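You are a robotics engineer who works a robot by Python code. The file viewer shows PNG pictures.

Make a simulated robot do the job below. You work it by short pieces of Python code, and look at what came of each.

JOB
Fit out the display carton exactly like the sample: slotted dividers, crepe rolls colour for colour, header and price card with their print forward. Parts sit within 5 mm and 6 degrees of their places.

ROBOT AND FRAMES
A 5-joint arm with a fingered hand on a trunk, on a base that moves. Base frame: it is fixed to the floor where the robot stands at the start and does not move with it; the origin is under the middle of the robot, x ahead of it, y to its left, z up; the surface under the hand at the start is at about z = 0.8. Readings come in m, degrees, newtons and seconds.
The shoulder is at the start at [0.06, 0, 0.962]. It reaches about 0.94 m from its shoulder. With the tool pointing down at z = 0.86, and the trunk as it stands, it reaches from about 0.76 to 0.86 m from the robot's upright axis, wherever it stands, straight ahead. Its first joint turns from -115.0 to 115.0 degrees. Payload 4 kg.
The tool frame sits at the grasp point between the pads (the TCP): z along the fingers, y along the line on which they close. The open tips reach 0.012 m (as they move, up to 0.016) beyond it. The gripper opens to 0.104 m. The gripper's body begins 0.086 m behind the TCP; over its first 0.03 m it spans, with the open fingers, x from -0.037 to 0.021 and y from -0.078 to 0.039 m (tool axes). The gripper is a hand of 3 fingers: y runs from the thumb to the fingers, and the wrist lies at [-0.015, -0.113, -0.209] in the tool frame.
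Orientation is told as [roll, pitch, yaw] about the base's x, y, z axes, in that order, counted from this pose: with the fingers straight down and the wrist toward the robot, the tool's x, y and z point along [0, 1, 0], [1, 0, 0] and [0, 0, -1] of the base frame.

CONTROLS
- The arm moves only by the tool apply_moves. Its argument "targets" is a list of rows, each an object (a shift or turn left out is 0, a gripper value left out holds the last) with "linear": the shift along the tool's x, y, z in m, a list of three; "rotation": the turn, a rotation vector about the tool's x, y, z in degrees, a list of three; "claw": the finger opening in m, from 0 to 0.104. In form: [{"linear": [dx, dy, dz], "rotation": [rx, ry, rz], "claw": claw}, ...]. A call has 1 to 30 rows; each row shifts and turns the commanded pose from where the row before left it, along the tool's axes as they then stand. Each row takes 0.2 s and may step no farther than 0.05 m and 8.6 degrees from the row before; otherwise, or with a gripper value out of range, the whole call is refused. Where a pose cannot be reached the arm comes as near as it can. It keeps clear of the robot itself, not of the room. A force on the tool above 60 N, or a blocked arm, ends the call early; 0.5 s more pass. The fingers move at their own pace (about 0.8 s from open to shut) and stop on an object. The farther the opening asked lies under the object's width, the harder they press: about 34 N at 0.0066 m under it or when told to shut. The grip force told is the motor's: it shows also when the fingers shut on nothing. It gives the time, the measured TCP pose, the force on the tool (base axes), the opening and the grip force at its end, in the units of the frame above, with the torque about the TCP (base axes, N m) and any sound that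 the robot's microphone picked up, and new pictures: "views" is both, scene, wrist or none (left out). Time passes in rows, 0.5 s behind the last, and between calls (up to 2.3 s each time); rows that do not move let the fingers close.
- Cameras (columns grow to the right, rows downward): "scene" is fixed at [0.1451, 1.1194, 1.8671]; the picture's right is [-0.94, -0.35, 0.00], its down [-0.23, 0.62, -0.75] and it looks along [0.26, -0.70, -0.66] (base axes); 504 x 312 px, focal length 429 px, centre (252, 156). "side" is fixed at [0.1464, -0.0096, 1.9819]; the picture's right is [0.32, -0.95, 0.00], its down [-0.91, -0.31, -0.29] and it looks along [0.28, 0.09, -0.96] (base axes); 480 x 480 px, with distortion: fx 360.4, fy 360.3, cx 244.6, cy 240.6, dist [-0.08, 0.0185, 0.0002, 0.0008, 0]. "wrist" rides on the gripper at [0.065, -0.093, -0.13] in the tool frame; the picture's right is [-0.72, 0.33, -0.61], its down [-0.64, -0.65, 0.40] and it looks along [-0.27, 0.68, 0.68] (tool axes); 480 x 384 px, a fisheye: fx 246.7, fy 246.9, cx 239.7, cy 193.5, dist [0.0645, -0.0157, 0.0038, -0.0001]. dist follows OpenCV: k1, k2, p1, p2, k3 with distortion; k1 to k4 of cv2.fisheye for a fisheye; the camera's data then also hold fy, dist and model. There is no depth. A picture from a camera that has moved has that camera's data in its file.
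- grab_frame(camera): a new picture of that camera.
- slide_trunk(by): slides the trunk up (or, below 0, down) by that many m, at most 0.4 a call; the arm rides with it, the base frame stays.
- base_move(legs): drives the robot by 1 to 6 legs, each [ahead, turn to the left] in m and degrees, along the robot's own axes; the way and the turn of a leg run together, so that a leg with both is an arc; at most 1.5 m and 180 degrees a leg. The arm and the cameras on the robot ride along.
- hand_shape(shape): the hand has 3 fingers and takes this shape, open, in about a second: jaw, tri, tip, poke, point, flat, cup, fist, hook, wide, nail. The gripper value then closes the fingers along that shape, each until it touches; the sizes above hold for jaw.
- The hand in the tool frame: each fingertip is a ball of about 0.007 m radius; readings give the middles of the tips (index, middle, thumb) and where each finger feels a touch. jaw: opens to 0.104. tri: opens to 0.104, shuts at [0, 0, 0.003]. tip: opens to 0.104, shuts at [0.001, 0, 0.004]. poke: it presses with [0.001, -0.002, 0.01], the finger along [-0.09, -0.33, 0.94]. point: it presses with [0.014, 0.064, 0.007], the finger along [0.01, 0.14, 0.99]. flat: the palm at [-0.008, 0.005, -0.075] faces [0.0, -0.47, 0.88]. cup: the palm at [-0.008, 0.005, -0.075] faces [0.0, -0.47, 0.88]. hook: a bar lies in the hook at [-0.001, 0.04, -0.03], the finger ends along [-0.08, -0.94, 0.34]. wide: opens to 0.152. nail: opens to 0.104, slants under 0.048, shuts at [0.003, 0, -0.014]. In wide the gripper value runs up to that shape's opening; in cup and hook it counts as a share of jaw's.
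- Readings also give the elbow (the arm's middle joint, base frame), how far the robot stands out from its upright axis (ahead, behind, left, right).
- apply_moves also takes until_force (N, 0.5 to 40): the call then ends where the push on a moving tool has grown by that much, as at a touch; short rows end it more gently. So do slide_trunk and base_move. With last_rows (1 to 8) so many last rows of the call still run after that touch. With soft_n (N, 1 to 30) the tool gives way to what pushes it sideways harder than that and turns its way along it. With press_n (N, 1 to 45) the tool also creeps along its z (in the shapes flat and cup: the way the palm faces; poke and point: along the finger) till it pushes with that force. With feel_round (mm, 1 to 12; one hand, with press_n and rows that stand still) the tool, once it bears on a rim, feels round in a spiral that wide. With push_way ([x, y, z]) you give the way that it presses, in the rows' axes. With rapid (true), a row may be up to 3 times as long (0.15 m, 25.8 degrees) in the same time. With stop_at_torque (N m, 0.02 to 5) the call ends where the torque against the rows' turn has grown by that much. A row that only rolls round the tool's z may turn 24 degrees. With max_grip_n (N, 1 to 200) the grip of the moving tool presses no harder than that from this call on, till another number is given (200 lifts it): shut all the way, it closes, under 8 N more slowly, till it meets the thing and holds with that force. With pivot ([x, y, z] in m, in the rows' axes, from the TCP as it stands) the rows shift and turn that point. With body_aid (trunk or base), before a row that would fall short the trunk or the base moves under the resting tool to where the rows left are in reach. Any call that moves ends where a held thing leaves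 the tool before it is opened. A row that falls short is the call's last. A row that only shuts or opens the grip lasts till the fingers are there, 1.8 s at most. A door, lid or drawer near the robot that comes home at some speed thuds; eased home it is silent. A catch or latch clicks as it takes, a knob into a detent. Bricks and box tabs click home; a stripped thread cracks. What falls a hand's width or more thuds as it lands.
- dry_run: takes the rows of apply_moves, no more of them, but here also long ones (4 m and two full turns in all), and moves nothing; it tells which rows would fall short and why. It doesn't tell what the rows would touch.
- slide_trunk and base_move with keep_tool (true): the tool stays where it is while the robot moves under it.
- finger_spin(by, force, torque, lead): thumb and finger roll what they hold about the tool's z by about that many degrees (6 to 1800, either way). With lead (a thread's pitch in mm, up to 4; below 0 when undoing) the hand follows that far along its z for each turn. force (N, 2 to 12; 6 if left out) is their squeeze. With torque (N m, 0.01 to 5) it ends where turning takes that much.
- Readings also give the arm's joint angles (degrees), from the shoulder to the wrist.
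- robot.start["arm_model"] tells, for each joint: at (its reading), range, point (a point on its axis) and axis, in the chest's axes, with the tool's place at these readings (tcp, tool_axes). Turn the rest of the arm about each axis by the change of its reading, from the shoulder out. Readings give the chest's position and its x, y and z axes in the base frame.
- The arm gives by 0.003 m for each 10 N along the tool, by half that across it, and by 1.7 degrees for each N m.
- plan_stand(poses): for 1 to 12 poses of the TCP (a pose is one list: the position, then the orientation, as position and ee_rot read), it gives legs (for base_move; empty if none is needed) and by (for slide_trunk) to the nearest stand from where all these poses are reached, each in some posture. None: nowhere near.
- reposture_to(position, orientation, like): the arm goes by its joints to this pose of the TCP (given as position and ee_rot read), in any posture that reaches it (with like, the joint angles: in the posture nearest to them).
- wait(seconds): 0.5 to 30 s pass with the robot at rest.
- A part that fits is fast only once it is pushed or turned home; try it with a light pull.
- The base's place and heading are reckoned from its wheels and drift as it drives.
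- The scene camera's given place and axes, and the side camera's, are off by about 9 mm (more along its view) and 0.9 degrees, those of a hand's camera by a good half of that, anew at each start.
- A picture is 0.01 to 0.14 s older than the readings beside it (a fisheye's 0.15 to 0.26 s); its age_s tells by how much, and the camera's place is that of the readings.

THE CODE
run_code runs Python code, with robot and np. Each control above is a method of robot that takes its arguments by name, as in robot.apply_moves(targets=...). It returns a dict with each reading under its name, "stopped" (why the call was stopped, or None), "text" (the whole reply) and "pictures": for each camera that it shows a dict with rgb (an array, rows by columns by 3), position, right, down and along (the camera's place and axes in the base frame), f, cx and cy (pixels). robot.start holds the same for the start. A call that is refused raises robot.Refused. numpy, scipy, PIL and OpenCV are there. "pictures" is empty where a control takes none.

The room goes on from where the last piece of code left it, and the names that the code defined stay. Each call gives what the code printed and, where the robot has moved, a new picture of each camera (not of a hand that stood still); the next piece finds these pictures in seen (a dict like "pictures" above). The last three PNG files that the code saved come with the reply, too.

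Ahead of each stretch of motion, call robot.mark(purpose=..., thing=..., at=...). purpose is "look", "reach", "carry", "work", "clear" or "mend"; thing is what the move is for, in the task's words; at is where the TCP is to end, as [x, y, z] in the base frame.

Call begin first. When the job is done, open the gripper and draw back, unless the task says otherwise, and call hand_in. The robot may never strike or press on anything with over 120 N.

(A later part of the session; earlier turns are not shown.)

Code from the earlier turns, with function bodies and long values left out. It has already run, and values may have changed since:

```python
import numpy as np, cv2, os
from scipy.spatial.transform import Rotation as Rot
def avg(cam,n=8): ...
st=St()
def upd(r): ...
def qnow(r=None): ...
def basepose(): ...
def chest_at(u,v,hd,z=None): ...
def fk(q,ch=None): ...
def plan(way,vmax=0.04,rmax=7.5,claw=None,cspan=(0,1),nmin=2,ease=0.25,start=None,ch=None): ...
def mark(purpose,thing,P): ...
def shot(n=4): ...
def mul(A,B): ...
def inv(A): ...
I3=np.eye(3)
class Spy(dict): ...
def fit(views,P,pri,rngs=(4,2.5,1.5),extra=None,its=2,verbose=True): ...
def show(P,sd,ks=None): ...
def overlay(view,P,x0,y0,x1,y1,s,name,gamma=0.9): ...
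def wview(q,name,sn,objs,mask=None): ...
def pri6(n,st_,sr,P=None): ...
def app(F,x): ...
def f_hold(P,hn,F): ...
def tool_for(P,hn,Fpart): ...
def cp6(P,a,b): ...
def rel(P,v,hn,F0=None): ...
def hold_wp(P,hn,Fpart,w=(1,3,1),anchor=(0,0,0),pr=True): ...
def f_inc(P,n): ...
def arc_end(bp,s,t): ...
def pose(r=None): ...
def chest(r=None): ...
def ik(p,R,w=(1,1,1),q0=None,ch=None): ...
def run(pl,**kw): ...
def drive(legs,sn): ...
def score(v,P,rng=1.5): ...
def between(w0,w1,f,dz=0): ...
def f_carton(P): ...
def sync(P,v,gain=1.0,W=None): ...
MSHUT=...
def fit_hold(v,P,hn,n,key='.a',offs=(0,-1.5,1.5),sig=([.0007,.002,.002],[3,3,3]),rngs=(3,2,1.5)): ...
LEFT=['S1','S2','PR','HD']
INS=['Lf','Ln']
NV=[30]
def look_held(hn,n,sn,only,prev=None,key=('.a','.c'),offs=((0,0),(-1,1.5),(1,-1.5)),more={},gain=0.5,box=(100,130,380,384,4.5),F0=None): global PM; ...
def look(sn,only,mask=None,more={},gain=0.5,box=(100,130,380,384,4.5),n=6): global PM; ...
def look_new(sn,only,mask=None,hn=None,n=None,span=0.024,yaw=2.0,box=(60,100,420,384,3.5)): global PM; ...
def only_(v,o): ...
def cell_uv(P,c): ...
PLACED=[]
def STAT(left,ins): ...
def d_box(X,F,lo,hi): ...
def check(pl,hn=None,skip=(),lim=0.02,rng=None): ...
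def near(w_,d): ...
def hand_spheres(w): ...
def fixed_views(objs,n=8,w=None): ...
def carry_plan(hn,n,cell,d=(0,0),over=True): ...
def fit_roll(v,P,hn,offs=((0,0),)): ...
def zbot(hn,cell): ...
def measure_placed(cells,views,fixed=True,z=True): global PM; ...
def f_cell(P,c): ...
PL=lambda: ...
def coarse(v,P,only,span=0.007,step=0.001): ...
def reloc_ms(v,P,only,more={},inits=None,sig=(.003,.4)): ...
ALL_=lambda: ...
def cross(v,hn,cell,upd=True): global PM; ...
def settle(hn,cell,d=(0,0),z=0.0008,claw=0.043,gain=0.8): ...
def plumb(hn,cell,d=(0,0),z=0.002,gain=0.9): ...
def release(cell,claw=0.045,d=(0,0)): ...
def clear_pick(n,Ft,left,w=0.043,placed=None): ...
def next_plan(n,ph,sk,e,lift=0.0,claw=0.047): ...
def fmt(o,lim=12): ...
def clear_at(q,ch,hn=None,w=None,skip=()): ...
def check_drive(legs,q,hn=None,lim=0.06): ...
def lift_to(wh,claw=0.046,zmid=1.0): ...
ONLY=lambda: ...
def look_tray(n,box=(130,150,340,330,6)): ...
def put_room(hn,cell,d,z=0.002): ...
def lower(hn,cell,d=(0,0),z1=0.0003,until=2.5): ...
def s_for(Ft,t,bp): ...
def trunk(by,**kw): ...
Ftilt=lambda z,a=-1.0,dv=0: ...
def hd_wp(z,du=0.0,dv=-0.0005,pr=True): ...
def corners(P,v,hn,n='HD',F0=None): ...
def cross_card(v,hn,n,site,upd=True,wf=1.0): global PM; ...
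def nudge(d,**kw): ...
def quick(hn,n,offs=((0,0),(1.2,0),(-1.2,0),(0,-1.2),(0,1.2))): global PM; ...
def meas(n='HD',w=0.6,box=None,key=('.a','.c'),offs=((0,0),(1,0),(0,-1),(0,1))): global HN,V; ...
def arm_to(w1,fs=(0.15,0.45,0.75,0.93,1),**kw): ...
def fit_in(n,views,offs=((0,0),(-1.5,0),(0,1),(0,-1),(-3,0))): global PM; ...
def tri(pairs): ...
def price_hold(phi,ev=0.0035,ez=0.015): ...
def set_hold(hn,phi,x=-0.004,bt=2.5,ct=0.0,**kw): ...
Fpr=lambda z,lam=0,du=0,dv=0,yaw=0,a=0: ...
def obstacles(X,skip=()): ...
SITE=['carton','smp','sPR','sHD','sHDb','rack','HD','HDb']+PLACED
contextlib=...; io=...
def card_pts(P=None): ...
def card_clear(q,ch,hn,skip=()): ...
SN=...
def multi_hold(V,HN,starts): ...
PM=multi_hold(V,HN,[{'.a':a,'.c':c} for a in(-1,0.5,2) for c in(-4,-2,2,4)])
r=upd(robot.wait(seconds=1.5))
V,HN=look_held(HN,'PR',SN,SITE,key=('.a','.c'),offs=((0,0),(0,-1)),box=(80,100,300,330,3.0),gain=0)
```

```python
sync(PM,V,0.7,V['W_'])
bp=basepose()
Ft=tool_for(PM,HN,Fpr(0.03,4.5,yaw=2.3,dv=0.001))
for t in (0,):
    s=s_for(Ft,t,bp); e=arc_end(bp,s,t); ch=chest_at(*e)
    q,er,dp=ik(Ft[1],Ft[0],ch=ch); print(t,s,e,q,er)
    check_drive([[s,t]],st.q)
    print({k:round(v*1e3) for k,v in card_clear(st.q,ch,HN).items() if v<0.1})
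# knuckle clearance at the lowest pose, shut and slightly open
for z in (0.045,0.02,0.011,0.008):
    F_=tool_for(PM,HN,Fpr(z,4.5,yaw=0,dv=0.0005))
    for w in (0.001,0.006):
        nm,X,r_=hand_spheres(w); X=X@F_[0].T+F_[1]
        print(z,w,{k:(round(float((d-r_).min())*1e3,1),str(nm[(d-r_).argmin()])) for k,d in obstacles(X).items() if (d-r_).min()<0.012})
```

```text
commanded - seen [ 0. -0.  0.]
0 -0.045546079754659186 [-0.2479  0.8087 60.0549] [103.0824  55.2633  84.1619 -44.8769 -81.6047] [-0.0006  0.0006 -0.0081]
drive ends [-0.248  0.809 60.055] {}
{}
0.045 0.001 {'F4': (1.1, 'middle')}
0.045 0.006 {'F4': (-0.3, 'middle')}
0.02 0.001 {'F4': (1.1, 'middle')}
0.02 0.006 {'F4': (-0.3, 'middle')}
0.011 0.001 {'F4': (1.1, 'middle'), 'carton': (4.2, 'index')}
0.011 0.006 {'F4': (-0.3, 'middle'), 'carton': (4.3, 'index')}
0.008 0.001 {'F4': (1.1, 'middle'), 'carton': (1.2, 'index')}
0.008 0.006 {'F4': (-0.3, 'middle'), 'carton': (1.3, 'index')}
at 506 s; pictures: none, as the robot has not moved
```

```python
r=drive([[s,0]],'st22'); SN='st22'; print(r['touch'])
Fh=Fpr(0.042,4.5,du=-0.024,dv=0.001,yaw=0)
wh=hold_wp(PM,HN,Fh,w=(1,1,0.05),anchor=(0,PM['hw']/2,0))
F=mul(inv(f_inc(PM,'PR')),f_hold(PM,HN,(fk(wh[1])[1],wh[0]))); print(F[1]*1e3,np.degrees(Rot.from_matrix(F[0]).as_rotvec()))
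w0=(pose()[0],st.q)
pl=plan([between(w0,wh,0.6,dz=-0.004),wh],vmax=0.02,ease=0.35)
check(pl,lim=0.04)
print([round(card_clear(q,chest(),HN)['carton']*1e3,1) for q in pl[2]])
```

```text
t 507.0 | stop - | P [0.1898 0.3271 0.9498] F [-0.1 -0.2 -0.9] grip 0.0001 11.7 q [110.   35.4 114.5 -55.8 -81.4]
   touch [[0.0057, 0.0009, 0.0032], [-0.0111, 0.0004, 0.0028], [-0.0001, -0.0031, 0.0037]]
planned [-0.2479  0.8087 60.0549] by wheels [-0.2535  0.8026 60.8849]
[[0.0057, 0.0009, 0.0032], [-0.0111, 0.0004, 0.0028], [-0.0001, -0.0031, 0.0037]]
  wp [0.319  0.2963 0.9153] turn err [ 0.0004 -0.0004  1.9227] q [104.284   51.5174  88.4517 -45.4333 -81.6351] 
[-20.535    1.0581  41.9994] [ 0.0759 -4.4999  1.9217]
  rows 11 q min [104.  36.  88. -56. -82.] max [109.9  51.5 114.1 -45.4 -81.4] {'F4': (20.4, 'middle', 10), 'carton': (37.5, 'index', 10)}
[145.1, 138.0, 126.2, 109.9, 91.9, 73.7, 54.0, 35.0, 21.4, 13.2, 10.5]
at 507 s; pictures: scene, wrist, side
```

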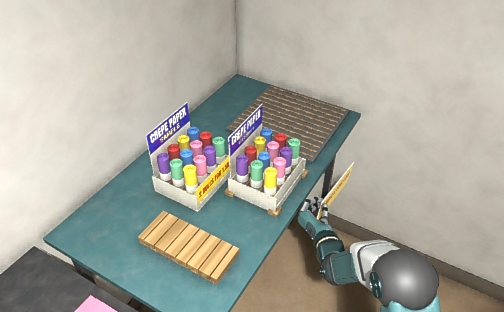

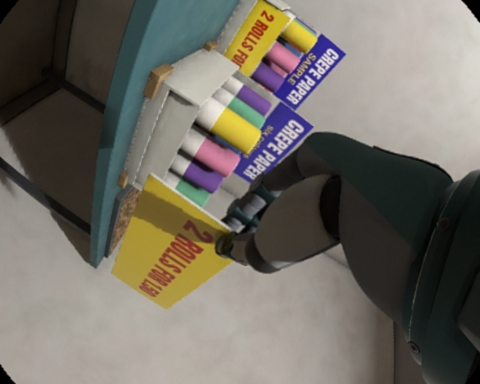

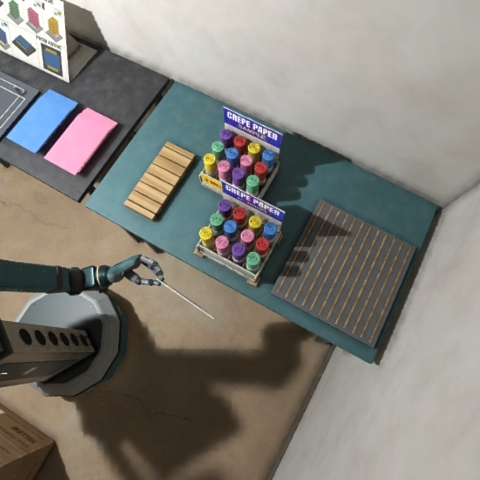

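```python
V,HN=look_new(SN,SITE,mask=MSHUT,hn=HN,n='PR',box=(80,0,350,330,2.6))
PM=fit_hold(V,PM,HN,'PR',key=('.a','.c'),offs=((0,0),(0,-1.5),(0,1.5)),rngs=(4,2,1.5))
overlay(V,PM,80,0,350,330,2.6,'c.png')
corners(PM,V,HN,'PR'); fv=cross_card(V,HN,'PR',SITE,upd=False)
```

```text
search [[4.1975, -0.003, 0.0015, -0.5], [4.1858, -0.0045, 0.0045, -1.0], [4.1772, -0.0045, 0.0015, -0.5]] median 3.08
v157 n 416 / 498 med|r| 0.28
st22.x 0.0803(0.0010), st22.y 0.0244(0.0018), st22.c -3.6677(0.1275), v157.z 0.0039(0.0009), v157.a 0.5340(0.1234), v157.b -0.3537(0.0410)
score 0.47
NOT SYNCED
hold [(0.85, (0, -1.5)), (0.85, (0, 1.5)), (0.85, (0, 0))]
hP_v157.x 0.0002(0.0002), hP_v157.y -0.0005(0.0003), hP_v157.z 0.0010(0.0001), hP_v157.a 2.8821(0.0623), hP_v157.b -0.3553(0.1551), hP_v157.c -6.8962(0.0554)
left [-152.56   32.78   76.26] right [-169.4    33.47   77.59]
v157 n 511 / 597 med|r| 0.19
scene_now n 269 / 295 med|r| 0.16
side_now n 303 / 354 med|r| 0.13
[-162.35   34.32   78.2 ] [-0.43 -4.75 -4.74]
left [-153.8    33.96   77.78] right [-170.9    34.67   78.61]
fixed only
left [-153.91   32.48   75.64] right [-171.15   33.21   73.81]
at 507 s; pictures: c.png
```

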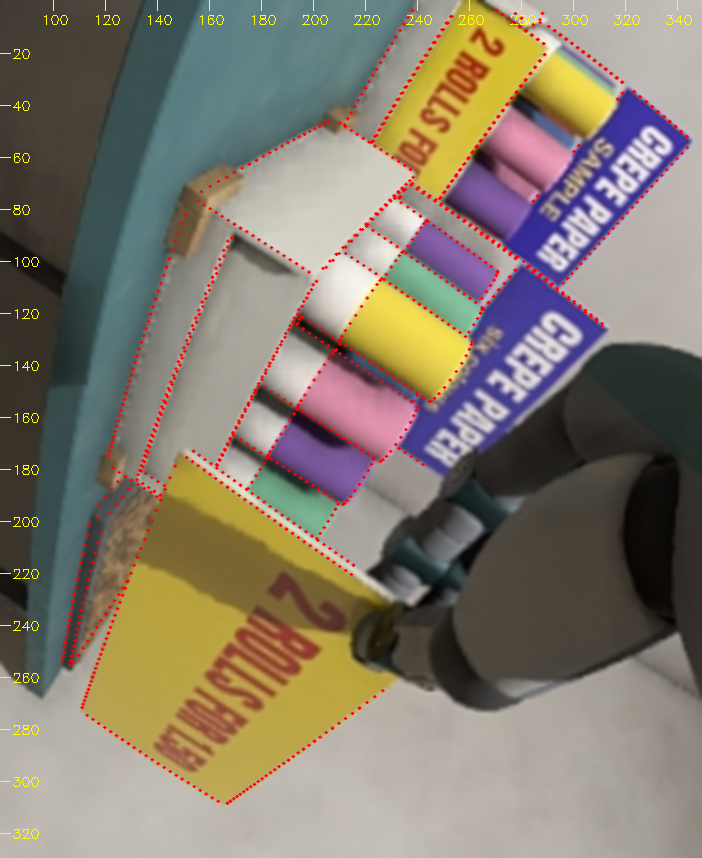

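```python
PM=fit([only_(V,['PR','PRb']+SITE)],PM,{**pri6(V['name'],.002,.3,PM),**pri6(HN,[.0005,.001,.001],[1,1,1],PM)},rngs=(2,1.5))[0]
sync(PM,V,1.0,V['W_']); print(basepose(), st.q, qnow(), ik(*pose(),q0=st.q))
print(st.r['robot x, y, heading'],st.r['chest axes'])
```

```text
v157 n 514 / 597 med|r| 0.17
  commanded - seen [0. 0. 0.]
[-0.2458  0.8125 59.9833] [110.0355  35.3742 114.5172 -55.8375 -81.3678] [110.   35.4 114.5 -55.8 -81.4] (array([110.0355,  35.3742, 114.5172, -55.8375, -81.3678]), array([0., 0., 0.]), array([0., 0., 0.]))
[-0.1905, 0.8361, 54.3] [[0.5857, 0.8106, 0.0006], [-0.8106, 0.5857, 0.0001], [-0.0003, -0.0005, 1.0]]
at 507 s; pictures: none, as the robot has not moved
```

```python
Fh=Fpr(0.040,4.5,du=-0.022,dv=0.0005,yaw=0)
wh=hold_wp(PM,HN,Fh,w=(1,1,0.05),anchor=(0,PM['hw']/2,0))
F=mul(inv(f_inc(PM,'PR')),f_hold(PM,HN,(fk(wh[1])[1],wh[0]))); print(F[1]*1e3,np.degrees(Rot.from_matrix(F[0]).as_rotvec()))
w0=(pose()[0],st.q)
pl=plan([between(w0,wh,0.6,dz=-0.004),wh],vmax=0.018,ease=0.35)
check(pl,lim=0.04)
cl=[round(card_clear(q,chest(),HN)['carton']*1e3,1) for q in pl[2]]; print(cl)
if min(cl)>7:
    r=run(pl); print(r['touch'])
    fv=meas('PR',0.6,box=(90,110,290,330,3.8),offs=((0,0),(0,-1.5),(0,1.5)))
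```

```text
wp [0.3207 0.2962 0.913 ] turn err [ 0.0002 -0.0002  1.1465] q [104.1934  52.3093  87.657  -45.7741 -81.3237] 
[-19.9336   0.5207  39.9996] [ 0.0452 -4.5     1.1459]
  rows 12 q min [104.  36.  88. -56. -81.] max [109.9  52.3 114.2 -45.8 -81.3] {'F4': (18.6, 'middle', 11), 'carton': (34.8, 'index', 11)}
[146.7, 140.2, 129.6, 114.8, 98.7, 82.5, 66.2, 49.7, 33.3, 21.1, 13.7, 11.3]
t 509.6 | stop - | P [0.3193 0.2981 0.9145] F [ 0.3 -0.1 -0.1] grip 0.0001 12.3 q [104.3  52.   88.  -45.6 -81.3]
   touch [[0.0067, 0.0003, 0.0024], [-0.0104, 0.0, 0.003], [-0.0002, -0.0025, 0.0025]]
   err mm [-1.4  2.   1.6] deg [ 0.27 -0.43  0.54] rows 12
[[0.0067, 0.0003, 0.0024], [-0.0104, 0.0, 0.003], [-0.0002, -0.0025, 0.0025]]
t 510.2 F [0.45, -0.34, -0.23] 11.5 [104.2, 52.0, 0.0, 88.0, 0.0, -45.7, -81.3]
reloc [0.5, 0.49, 0.48, 0.49, 0.31]
hand vs plan [-0.4 -2.2 -0.4] [-0.13 -0.18 -0.13]
hold [(0.92, (0, 1.5)), (0.92, (0, -1.5)), (0.91, (0, 0))]
hP_v158.x -0.0002(0.0002), hP_v158.y 0.0000(0.0002), hP_v158.z 0.0009(0.0001), hP_v158.a 3.0959(0.0588), hP_v158.b -0.2055(0.1565), hP_v158.c -6.9668(0.0540)
NOT SYNCED
left [-22.86  -1.1   39.36] right [-19.39  -1.07  39.1 ]
v158 n 421 / 488 med|r| 0.18
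scene_now n 155 / 177 med|r| 0.12
side_now n 181 / 313 med|r| 0.13
[-22.24  -0.3   39.57] [ 0.04 -4.4   0.86]
left [-23.79  -0.31  39.58] right [-20.68  -0.28  39.56]
fixed only
left [-23.97  -0.61  38.74] right [-20.48  -0.58  38.51]
at 510 s; pictures: scene, wrist, side, c.png
```

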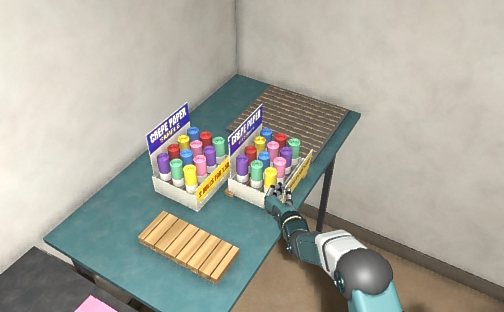

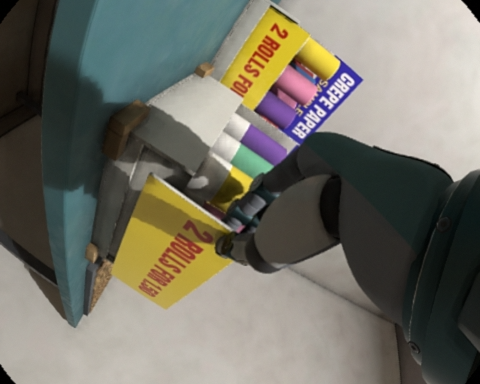

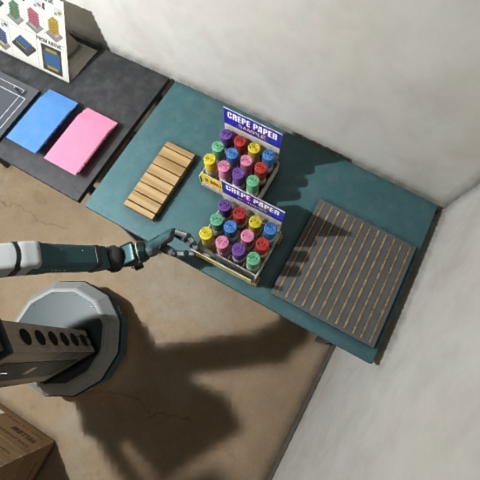

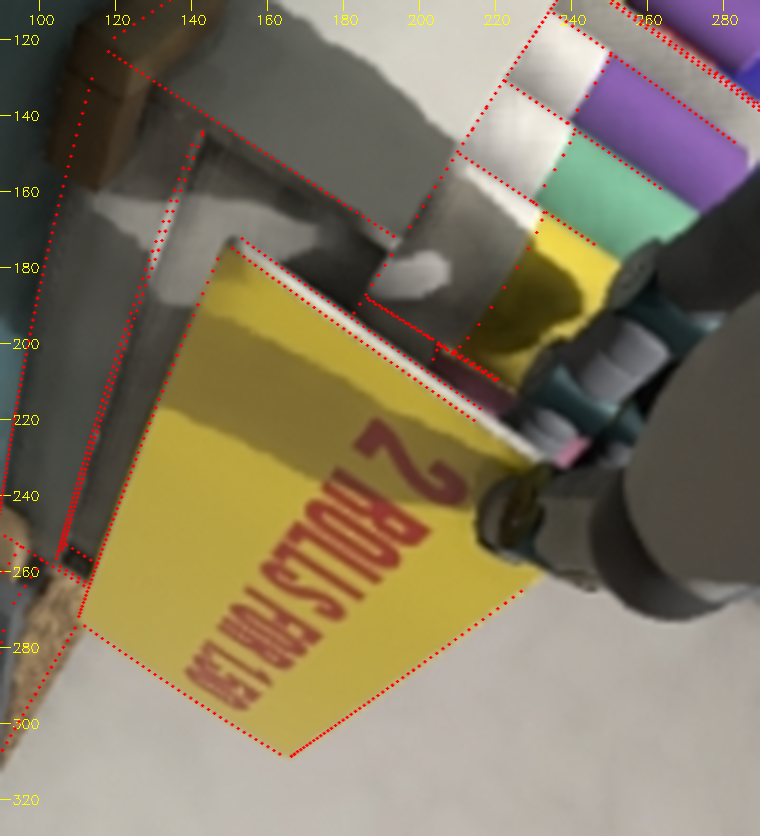

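```python
sync(PM,V,0.0,V['W_'])
Fm=mul(inv(f_inc(PM,'PR')),f_hold(PM,HN,V['tool'](PM))); left=app(Fm,[0,PM['hw']/2,0])-[0,PM['hw']/2,0]; print(left*1e3)
d=np.array([0.0008-left[0],0.0004-(-0.0006),-0.001])
w0=(pose()[0],st.q); w1=near(w0,d)
F=mul(inv(f_inc(PM,'PR')),f_hold(PM,HN,(fk(w1[1])[1],w1[0]))); print(F[1]*1e3,np.degrees(Rot.from_matrix(F[0]).as_rotvec()))
r=arm_to(w1,fs=(0.1,0.3,0.5,0.68,0.82,0.93,1),until_force=3)
print(r['touch'])
fv=meas('PR',0.6,box=(90,110,290,330,3.8),offs=((0,0),(0,-1.5),(0,-3)))
```

```text
commanded - seen [ 1.9  0.  -1.1]
[-23.7909  -0.3069  39.582 ]
[ 6.6594  0.8024 37.5861] [ 0.007  -4.4091  2.256 ]
[24.6  1.  -1. ] [-1.29  2.21 -4.5   2.29  0.  ]
t 512.0 | stop - | P [0.3469 0.2949 0.912 ] F [ 0.2  0.5 -0.7] grip 0.0001 12.4 q [102.9  54.4  83.  -42.9 -81.2]
   touch [[0.0059, 0.0006, 0.0026], [-0.0114, 0.0001, 0.0029], [0.0004, -0.0034, 0.0034]]
   err mm [ 0.8 -0.9  1.4] deg [ 0.66 -0.13  0.92] rows 7
[[0.0059, 0.0006, 0.0026], [-0.0114, 0.0001, 0.0029], [0.0004, -0.0034, 0.0034]]
t 512.6 F [-0.07, -0.03, -0.28] 11.6 [102.9, 54.3, 0.0, 83.1, 0.0, -43.0, -81.2]
reloc [0.51, 0.52, 0.49, 0.52, 0.33]
hand vs plan [ 0.5 -1.2  1.7] [0.61 0.09 0.25]
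hold [(0.86, (0, -3)), (0.86, (0, -1.5)), (0.64, (0, 0))]
hP_v159.x -0.0002(0.0002), hP_v159.y 0.0002(0.0003), hP_v159.z 0.0012(0.0001), hP_v159.a 3.2391(0.0655), hP_v159.b 1.4662(0.2495), hP_v159.c -9.2013(0.0622)
NOT SYNCED
left [ 1.19  0.31 39.25] right [ 1.91  0.33 36.77]
v159 n 465 / 513 med|r| 0.19
scene_now n 158 / 168 med|r| 0.14
side_now n 214 / 279 med|r| 0.19
[ 1.48  0.39 38.05] [ 0.72 -2.84  0.19]
left [ 1.1   0.38 39.34] right [ 1.85  0.4  36.76]
fixed only
left [ 0.83 -0.35 39.69] right [ 1.65 -0.34 37.49]
at 513 s; pictures: scene, wrist, side, c.png
```

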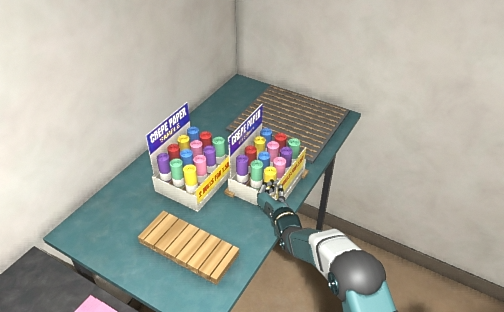

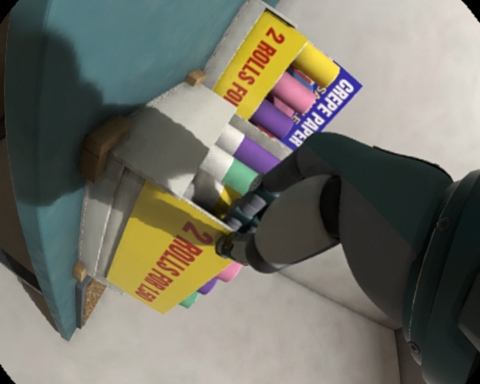

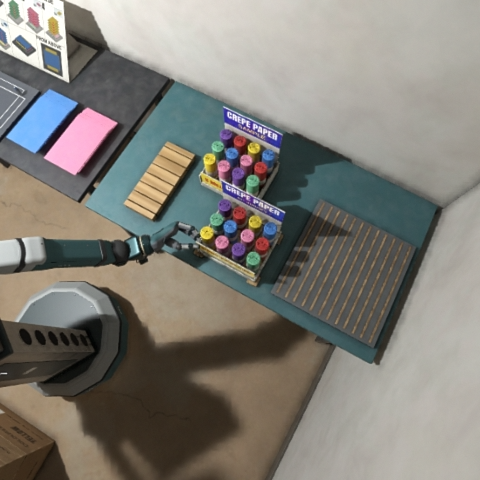

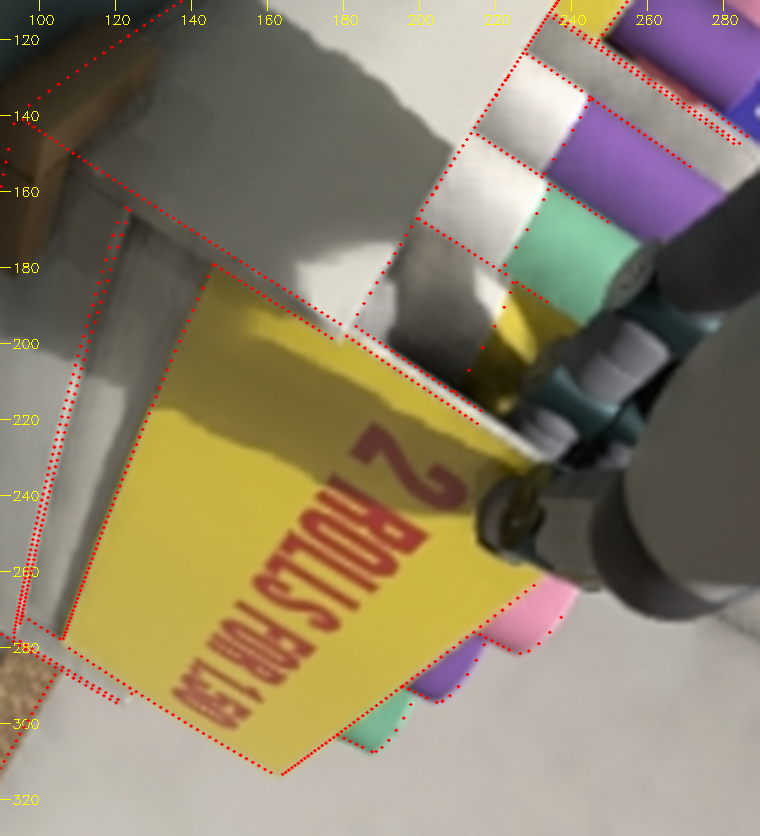

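```python
def hand_clear(F_,w,lim=0.012):
    nm,X,r_=hand_spheres(w); X=X@F_[0].T+F_[1]
    return {k:(round(float((d-r_).min())*1e3,1),str(nm[(d-r_).argmin()])) for k,d in obstacles(X).items() if (d-r_).min()<lim}
Ftool=V['tool'](PM); print(hand_clear(Ftool,0.001)); print(hand_clear((Ftool[0],Ftool[1]+[0,0,-0.028]),0.001))
r=trunk(-0.028,until_force=4); print(r.get('touch'),r.get('sound'))
fv=meas('PR',0.6,box=(90,130,290,350,3.8),offs=((0,0),(0,-1),(1,0),(-1,0)))
```

```text
{'F4': (-1.8, 'middle')}
{'F4': (-1.8, 'middle'), 'carton': (4.3, 'index')}
t 514.9 | stop - | P [0.3457 0.2942 0.883 ] F [-0.3 -0.2 -0.1] grip 0.0001 12.3 q [102.9  54.5  83.  -43.1 -81.2]
   touch [[0.0059, 0.001, 0.0026], [-0.012, 0.0004, 0.0032], [0.0002, -0.0025, 0.0026]]
   trunk moved -0.0253
[[0.0059, 0.001, 0.0026], [-0.012, 0.0004, 0.0032], [0.0002, -0.0025, 0.0026]] None
t 515.5 F [-0.07, -0.35, -0.33] 12.3 [102.9, 54.5, 0.0, 83.0, 0.0, -43.1, -81.2]
reloc [0.53, 0.53, 0.52, 0.53, 0.34]
hand vs plan [-0.2 -1.2 -1.4] [0.54 0.07 0.13]
hold [(0.8, (0, 0)), (0.79, (-1, 0)), (0.79, (1, 0)), (0.79, (0, -1))]
hP_v160.x -0.0003(0.0007), hP_v160.y 0.0002(0.0020), hP_v160.z 0.0011(0.0004), hP_v160.a 3.9460(0.1547), hP_v160.b 0.8100(0.3835), hP_v160.c -9.2458(0.2403)
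NOT SYNCED
left [ 1.19  1.18 10.92] right [1.58 1.24 5.94]
v160 n 402 / 453 med|r| 0.21
scene_now n 143 / 163 med|r| 0.2
side_now n 229 / 281 med|r| 0.44
[1.22 2.83 7.91] [ 1.42 -4.24  0.07]
left [ 1.01  2.8  10.46] right [1.43 2.86 5.36]
fixed only
left [-0.21  1.04 15.24] right [ 0.02  1.04 14.83]
at 516 s; pictures: scene, wrist, side, c.png
```

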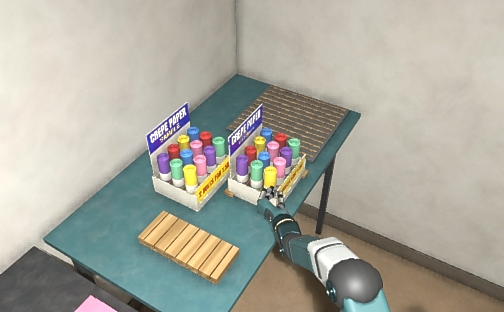

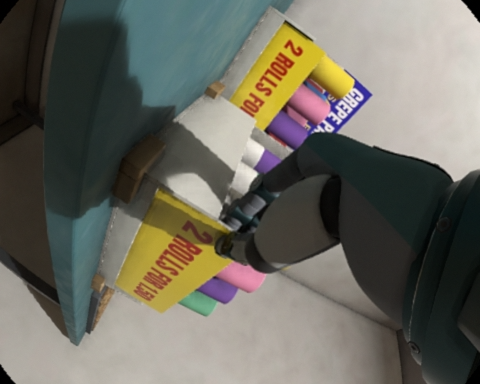

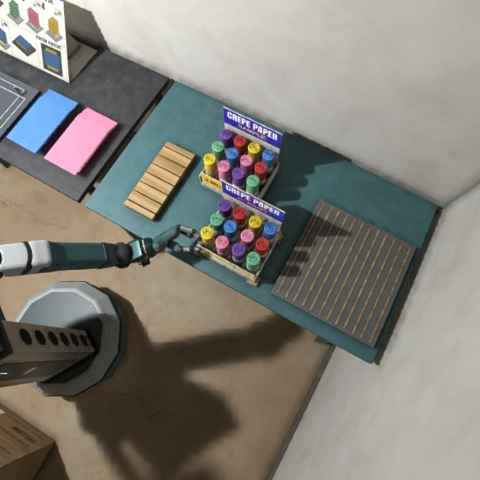

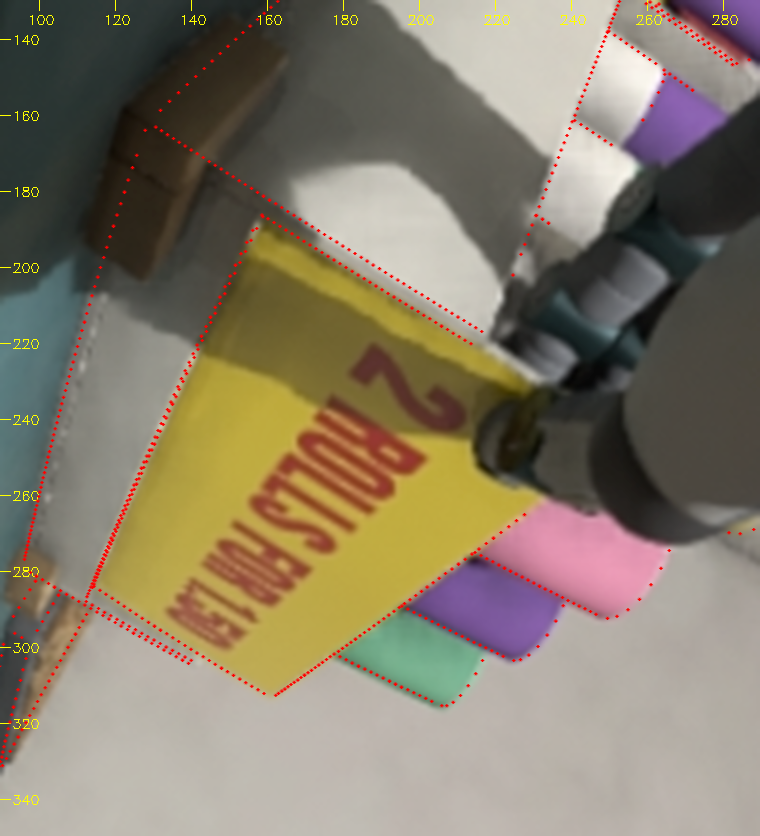

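```python
p0=pose()[0]
pEnd=p0+np.array([-0.05,0.09,0.03])
mark('clear','price card',pEnd)
w1=near((p0,st.q),[-0.0015,0,0])
r=run(([(w1[0],fk(w1[1])[1])]*2,[0.008,0.008],[w1[1]]*2)); print(r.get('touch'),r['fingertips'],r.get('sound'))
INS.append('PR')
V=look(SN,SITE,MSHUT,box=(90,130,290,350,3.8))
```

```text
t 516.4 | stop - | P [0.3456 0.2951 0.8837] F [-0.2  0.2  0.1] grip 0.0067 0.0 q [102.9  54.4  83.4 -43.4 -81.2]
   err mm [ 1.1 -0.6 -1.6] deg [ 0.46 -0.16  0.88] rows 2
None [[0.0057, 0.0087, 0.004], [-0.0112, 0.0088, 0.0042], [0.0001, -0.0125, 0.0024]] None
reloc [0.53, 0.53, 0.53, 0.53, 0.33]
hand vs plan [ 0.6 -0.2 -1.7] [0.56 0.06 0.24]
  commanded - seen [-0.3 -0.2  0.7]
at 516 s; pictures: scene, wrist, side, c.png
```

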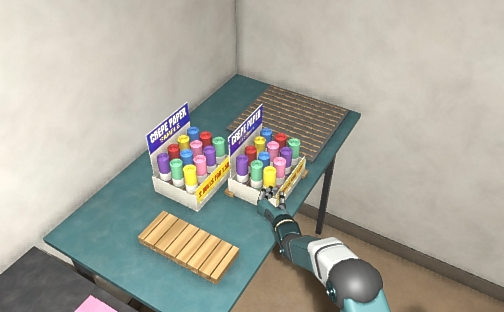

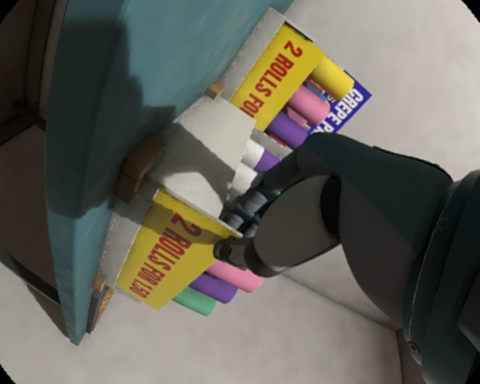

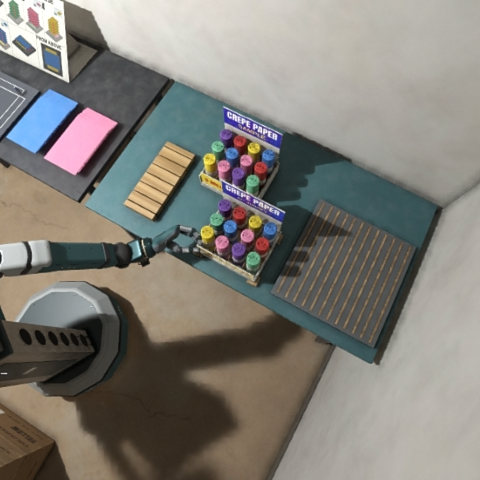

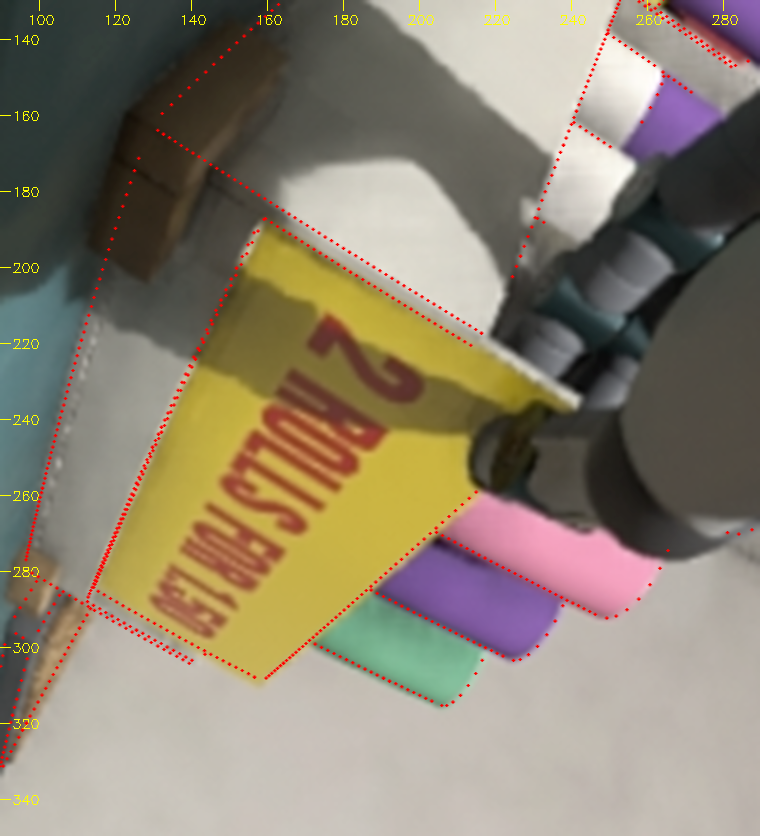

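```python
p0=pose()[0]; w0=(p0,st.q)
pEnd=p0+np.array([-0.15,0.085,0.075])
way=[near(w0,[-0.0005,0.012,0.003]),near(w0,[-0.002,0.026,0.008]),near(w0,[-0.04,0.06,0.03]),near(w0,pEnd-p0)]
pl=plan(way,vmax=0.022,claw=0.08,cspan=(0.55,1),ease=0.3)
check(pl,lim=0.03)
Fc=f_inc(PM,'PR')
for (p,R),cl in zip(pl[0],pl[1]):
    nm,X,r_=hand_spheres(cl); X=X@R.T+p
    dc=d_box(X,Fc,[-0.00165,-PM['hw']/2,0],[0.00165,PM['hw']/2,PM['ph']])-r_
    print(np.round((p-p0)*1e3),round(cl,3),'card',round(dc.min()*1e3,1),nm[dc.argmin()],hand_clear((R,p),cl))
```

```text
rows 13 q min [101.  26.  84. -55. -81.] max [106.6  54.1 122.6 -43.8 -81.3] {'F4': (0.3, 'middle', 0), 'carton': (5.1, 'index', 0), 'inPR': (-0.5, 'index', 0)}
[-0.  3.  1.] 0.008 card -0.2 index {'F4': (0.3, 'middle'), 'carton': (5.1, 'index'), 'inPR': (-0.5, 'index')}
[-1. 12.  3.] 0.008 card 3.4 index {'F4': (7.2, 'middle'), 'carton': (7.6, 'index'), 'inPR': (2.6, 'index')}
[-2. 27.  8.] 0.008 card 16.6 index {}
[-13.  43.  17.] 0.008 card 32.5 index {}
[-29.  54.  25.] 0.008 card 48.9 index {}
[-47.  63.  33.] 0.008 card 66.1 index {}
[-65.  70.  42.] 0.008 card 84.6 index {}
[-84.  76.  50.] 0.018 card 101.0 index {}
[-104.   80.   58.] 0.031 card 116.5 index {}
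[-123.   83.   66.] 0.043 card 130.8 index {}
[-138.   85.   71.] 0.055 card 140.0 index {}
[-147.   85.   74.] 0.068 card 143.8 index {}
[-150.   85.   75.] 0.08 card 142.5 index {}
at 516 s; pictures: none, as the robot has not moved
```

```python
mark('clear','price card',pEnd)
r=run(pl); print(r.get('touch'),r.get('sound'))
r=upd(robot.wait(seconds=0.6))
SITE2=SITE+['PR','PRb']
V=look(SN,SITE2,MSHUT,box=(80,0,360,300,3.0))
fit_in('PR',[V])
vs_=measure_placed(PLACED,[V],z=False,fixed=True)
overlay(V,PM,80,0,360,300,3.0,'c.png')
```

```text
t 519.4 | stop - | P [0.1924 0.3784 0.9585] F [ 0.4  0.1 -0.1] grip 0.082 0.0 q [106.6  26.2 122.6 -54.5 -81.1]
   err mm [-2.5 -2.  -0.8] deg [ 0.14 -0.38  0.61] rows 13
None None
reloc [0.54, 0.54, 0.54, 0.54, 0.36]
hand vs plan [-2.2  1.2  1.1] [ 0.18  0.07 -0.15]
  commanded - seen [0.1 0.3 0.3]
Traceback (most recent call last):
  File "code273", line 6, in <module>
    fit_in('PR',[V])
    ~~~~~~^^^^^^^^^^
  File "code241", line 8, in fit_in
    Q=dict(PM); Q['in'+n+'.a']+=a_; Q['in'+n+'.b']+=b_; Q['in'+n+'.z']+=abs(a_)*0.0018
                ~^^^^^^^^^^^^^
KeyError: 'inPR.a'
at 520 s; pictures: scene, wrist, side, c.png
```

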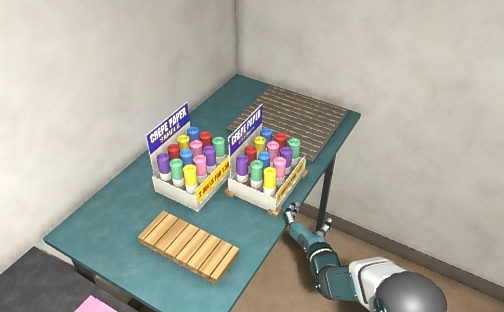

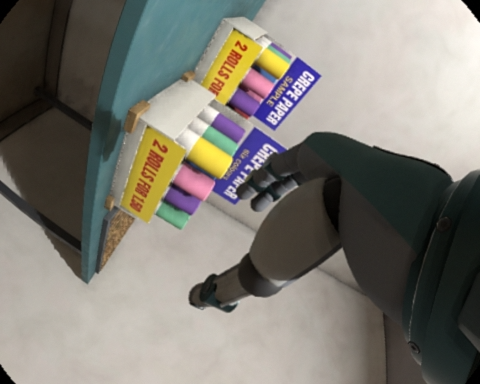

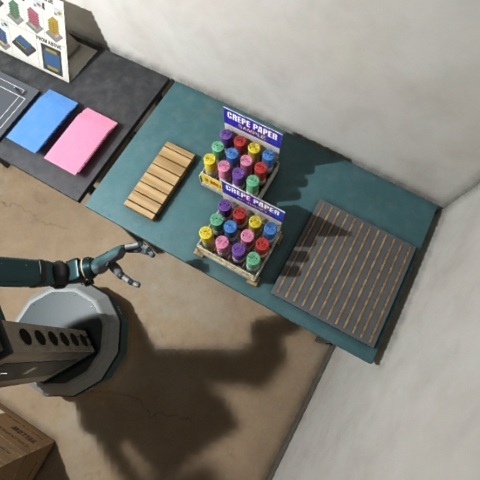

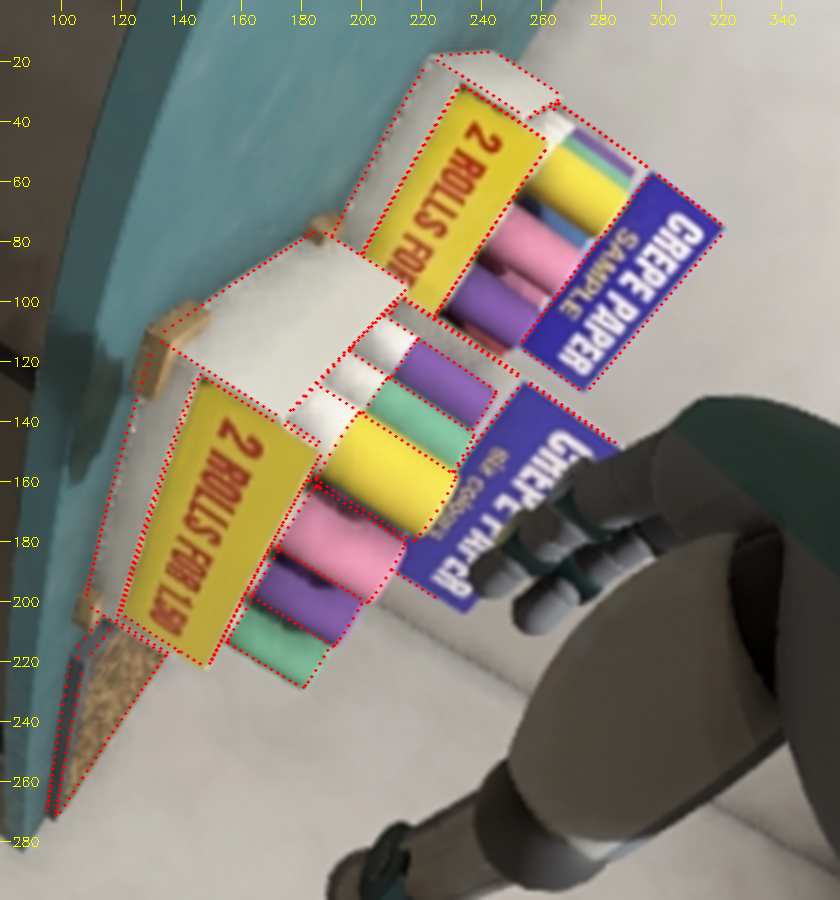

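```python
for k in ('.x','.y','.z','.a','.b','.c'): PM.setdefault('inPR'+k,0.0)
fit_in('PR',[V],offs=((0,0),(0,-1),(0,-2),(0,-3),(0,1),(1,-2),(-1,-2)))
print('sample card',{k:round(v,4) for k,v in PM.items() if k.startswith('sPR') or k.startswith('sHD')})
fit_in('HD',[V],offs=((0,0),(0,1),(0,-1)))
vs_=measure_placed(PLACED,[V],z=False,fixed=True)
overlay(V,PM,90,80,270,250,4.5,'c.png')
# enlarged views of both cartons from the fixed cameras
from PIL import Image
import cv2
s_,_=avg('side',10); im=np.clip(s_['f32'] if 'f32' in s_ else s_['rgb'],0,255).astype(np.uint8)
Image.fromarray(cv2.resize(im[95:295,180:300],None,fx=5.5,fy=5.5,interpolation=cv2.INTER_CUBIC)).save('a.png')
s_,_=avg('scene',10); im=np.clip(s_['f32'] if 'f32' in s_ else s_['rgb'],0,255).astype(np.uint8)
Image.fromarray(cv2.resize(im[92:225,135:320],None,fx=6,fy=6,interpolation=cv2.INTER_CUBIC)).save('b.png')
```

```text
[0.81, 0.79, 0.78, 0.78, 0.77, 0.77, 0.76]
inPR.x 0.0003(0.0007), inPR.y 0.0011(0.0004), inPR.z -0.0006(0.0001), inPR.a 0.1749(0.1096), inPR.b -2.9159(0.4956), inPR.c 0.2372(0.1264)
sample card {}
[0.86, 0.86, 0.8]
inHD.x -0.0006(0.0005), inHD.y 0.0004(0.0004), inHD.z -0.0004(0.0002), inHD.a -0.0471(0.1363), inHD.b 0.3356(0.1546), inHD.c 0.0127(0.1068)
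v162 n 112 / 151 med|r| 0.25
scene_now n 462 / 505 med|r| 0.25
side_now n 500 / 593 med|r| 0.21
{'B1': [1.3, 0.4], 'M1': [-1.7, -1.4], 'B2': [-3.2, -2.3], 'F1': [0.0, 0.3], 'B3': [-0.8, 0.1], 'B4': [-0.1, -0.9], 'M2': [-0.4, -3.0], 'M3': [-0.2, 3.3], 'F2': [2.7, -0.6], 'F3': [-2.0, 1.1], 'M4': [-0.7, -3.1], 'F4': [0.8, 4.5]} rfz 0.41
at 520 s; pictures: c.png, a.png, b.png
```

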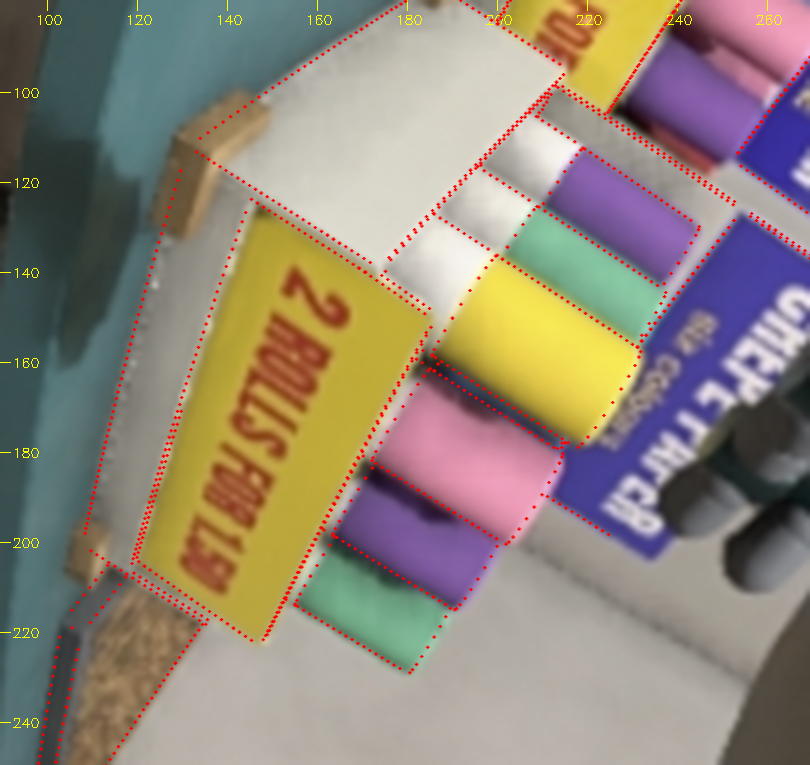

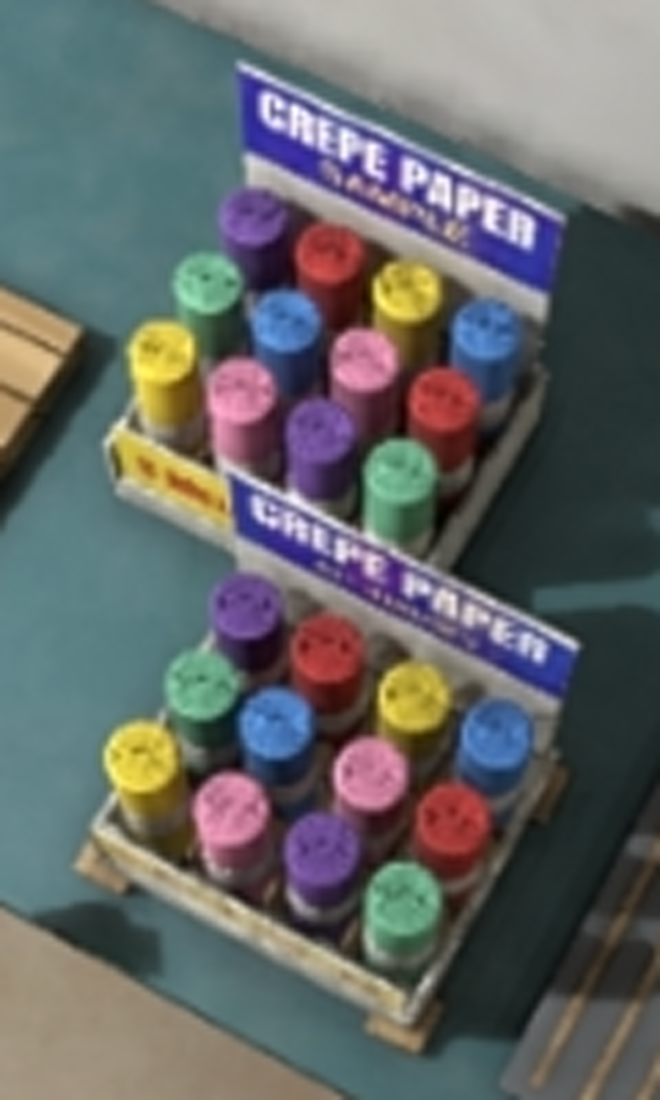

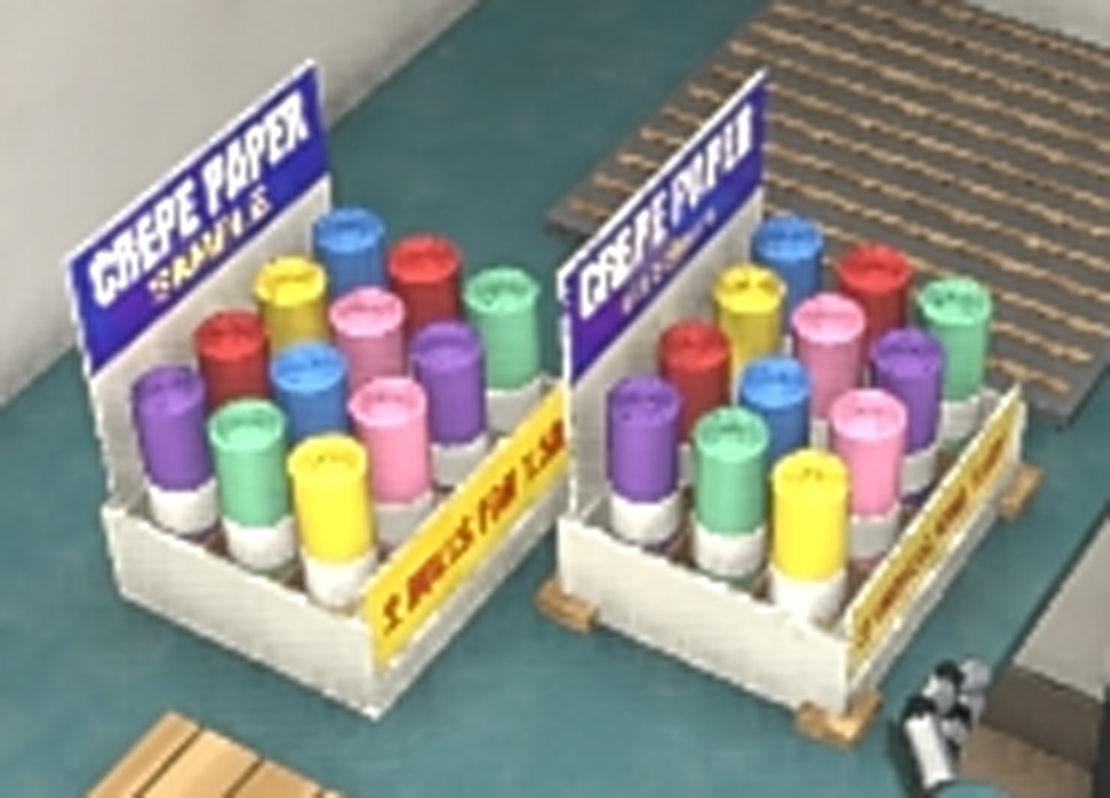

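```python
S_=STAT(list(LEFT),list(INS)); print([o[0] for o in S_(PM)])
```

```text
['rack', 'carton', 'ribs', 'floor', 'smp', 'sPR', 'sHD', 'sHDb', 'sr-1-1.5', 'sr-1-0.5', 'sr-10.5', 'sr-11.5', 'sr0-1.5', 'sr0-0.5', 'sr00.5', 'sr01.5', 'sr1-1.5', 'sr1-0.5', 'sr10.5', 'sr11.5', 'Lf', 'Ln', 'Sr', 'Sm', 'Sl', 'HD', 'HDb', 'PR', 'tray', 'B1', 'B1b', 'M1', 'M1b', 'B2', 'B2b', 'F1', 'F1b', 'B3', 'B3b', 'B4', 'B4b', 'M2', 'M2b', 'M3', 'M3b', 'F2', 'F2b', 'F3', 'F3b', 'M4', 'M4b', 'F4', 'F4b']
at 520 s; pictures: none, as the robot has not moved
```

```python
W=shot(24); name='v%d'%NV[0]; NV[0]+=1
Vf=wview(W,name,SN,lambda P,F:S_(P),MSHUT); Vf['W_']=W; Vf['step']=2; cp6(PM,V['name'],name)
FV=fixed_views(S_,n=24)
sp=Spy(PM); sp.used=set(); FV[0]['cam'](sp); print(sp.used); sp.used=set(); FV[1]['cam'](sp); print(sp.used)
ref=['carton','HD','HDb','PR','smp','sPR','sHD','sHDb']
Q,sd=fit([only_(Vf,ref)],PM,pri6(name,.002,.3,PM),rngs=(2,1.5)); show(Q,sd)
def f4(views,Q,tilt=0,c='F4'):
    pri=pri6('in'+c,[.005,.005,0],[tilt,tilt,0],Q)
    Q2,sd=fit([only_(v,[c,c+'b']) for v in views],Q,pri,rngs=(2.5,1.5,1.2),verbose=False)
    mid=app(mul(inv(mul(f_carton(Q2),(I3,np.r_[cell_uv(Q2,c),Q2['fl']]))),f_cell(Q2,c)),[0,0,0.075])
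    print([v['name'] for v in views],{k[2:]:(round(Q2[k]*(1e3 if k[-1] in 'xyz' else 1),2),round(sd[k]*(1e3 if k[-1] in 'xyz' else 1),2)) for k in sd},'mid',np.round(mid[:2]*1e3,2)); return Q2
for vs in ([Vf],[FV[0]],[FV[1]],FV,[Vf]+FV): f4(vs,Q)
Q2=f4([Vf]+FV,Q,3)
Q2=f4([Vf]+FV,Q,0)
overlay(Vf,Q2,160,115,250,200,9,'c.png')
overlay(FV[1],Q2,190,215,230,260,16,'a.png'); overlay(FV[0],Q2,250,160,295,205,16,'b.png')
```

```text
{'scene.c', 'scene.z', 'scene.x', 'scene.y', 'scene.b', 'scene.a'}
{'side.c', 'side.y', 'side.a', 'side.z', 'side.x', 'side.b'}
v163 n 850 / 928 med|r| 0.17
v163.x -0.0015(0.0002), v163.y -0.0004(0.0001), v163.z 0.0027(0.0002), v163.a 0.8477(0.0223), v163.b 0.0255(0.0341), v163.c -0.2061(0.0208)
['v163'] {'F4.x': (12.01, np.float64(1.4)), 'F4.y': (-3.14, np.float64(1.04))} mid [12.01 -3.14]
['scene_now'] {'F4.x': (1.63, np.float64(0.36)), 'F4.y': (3.71, np.float64(0.48))} mid [1.63 3.71]
['side_now'] {'F4.x': (0.58, np.float64(0.32)), 'F4.y': (4.98, np.float64(0.29))} mid [0.58 4.98]
['scene_now', 'side_now'] {'F4.x': (1.14, np.float64(0.24)), 'F4.y': (4.69, np.float64(0.24))} mid [1.14 4.69]
['v163', 'scene_now', 'side_now'] {'F4.x': (1.09, np.float64(0.21)), 'F4.y': (4.32, np.float64(0.17))} mid [1.09 4.32]
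['v163', 'scene_now', 'side_now'] {'F4.x': (2.74, np.float64(0.66)), 'F4.y': (2.25, np.float64(0.56)), 'F4.a': (-1.04, np.float64(0.27)), 'F4.b': (-0.85, np.float64(0.31))} mid [1.64 3.62]
['v163', 'scene_now', 'side_now'] {'F4.x': (1.09, np.float64(0.21)), 'F4.y': (4.32, np.float64(0.17))} mid [1.09 4.32]
at 520 s; pictures: c.png, a.png, b.png
```

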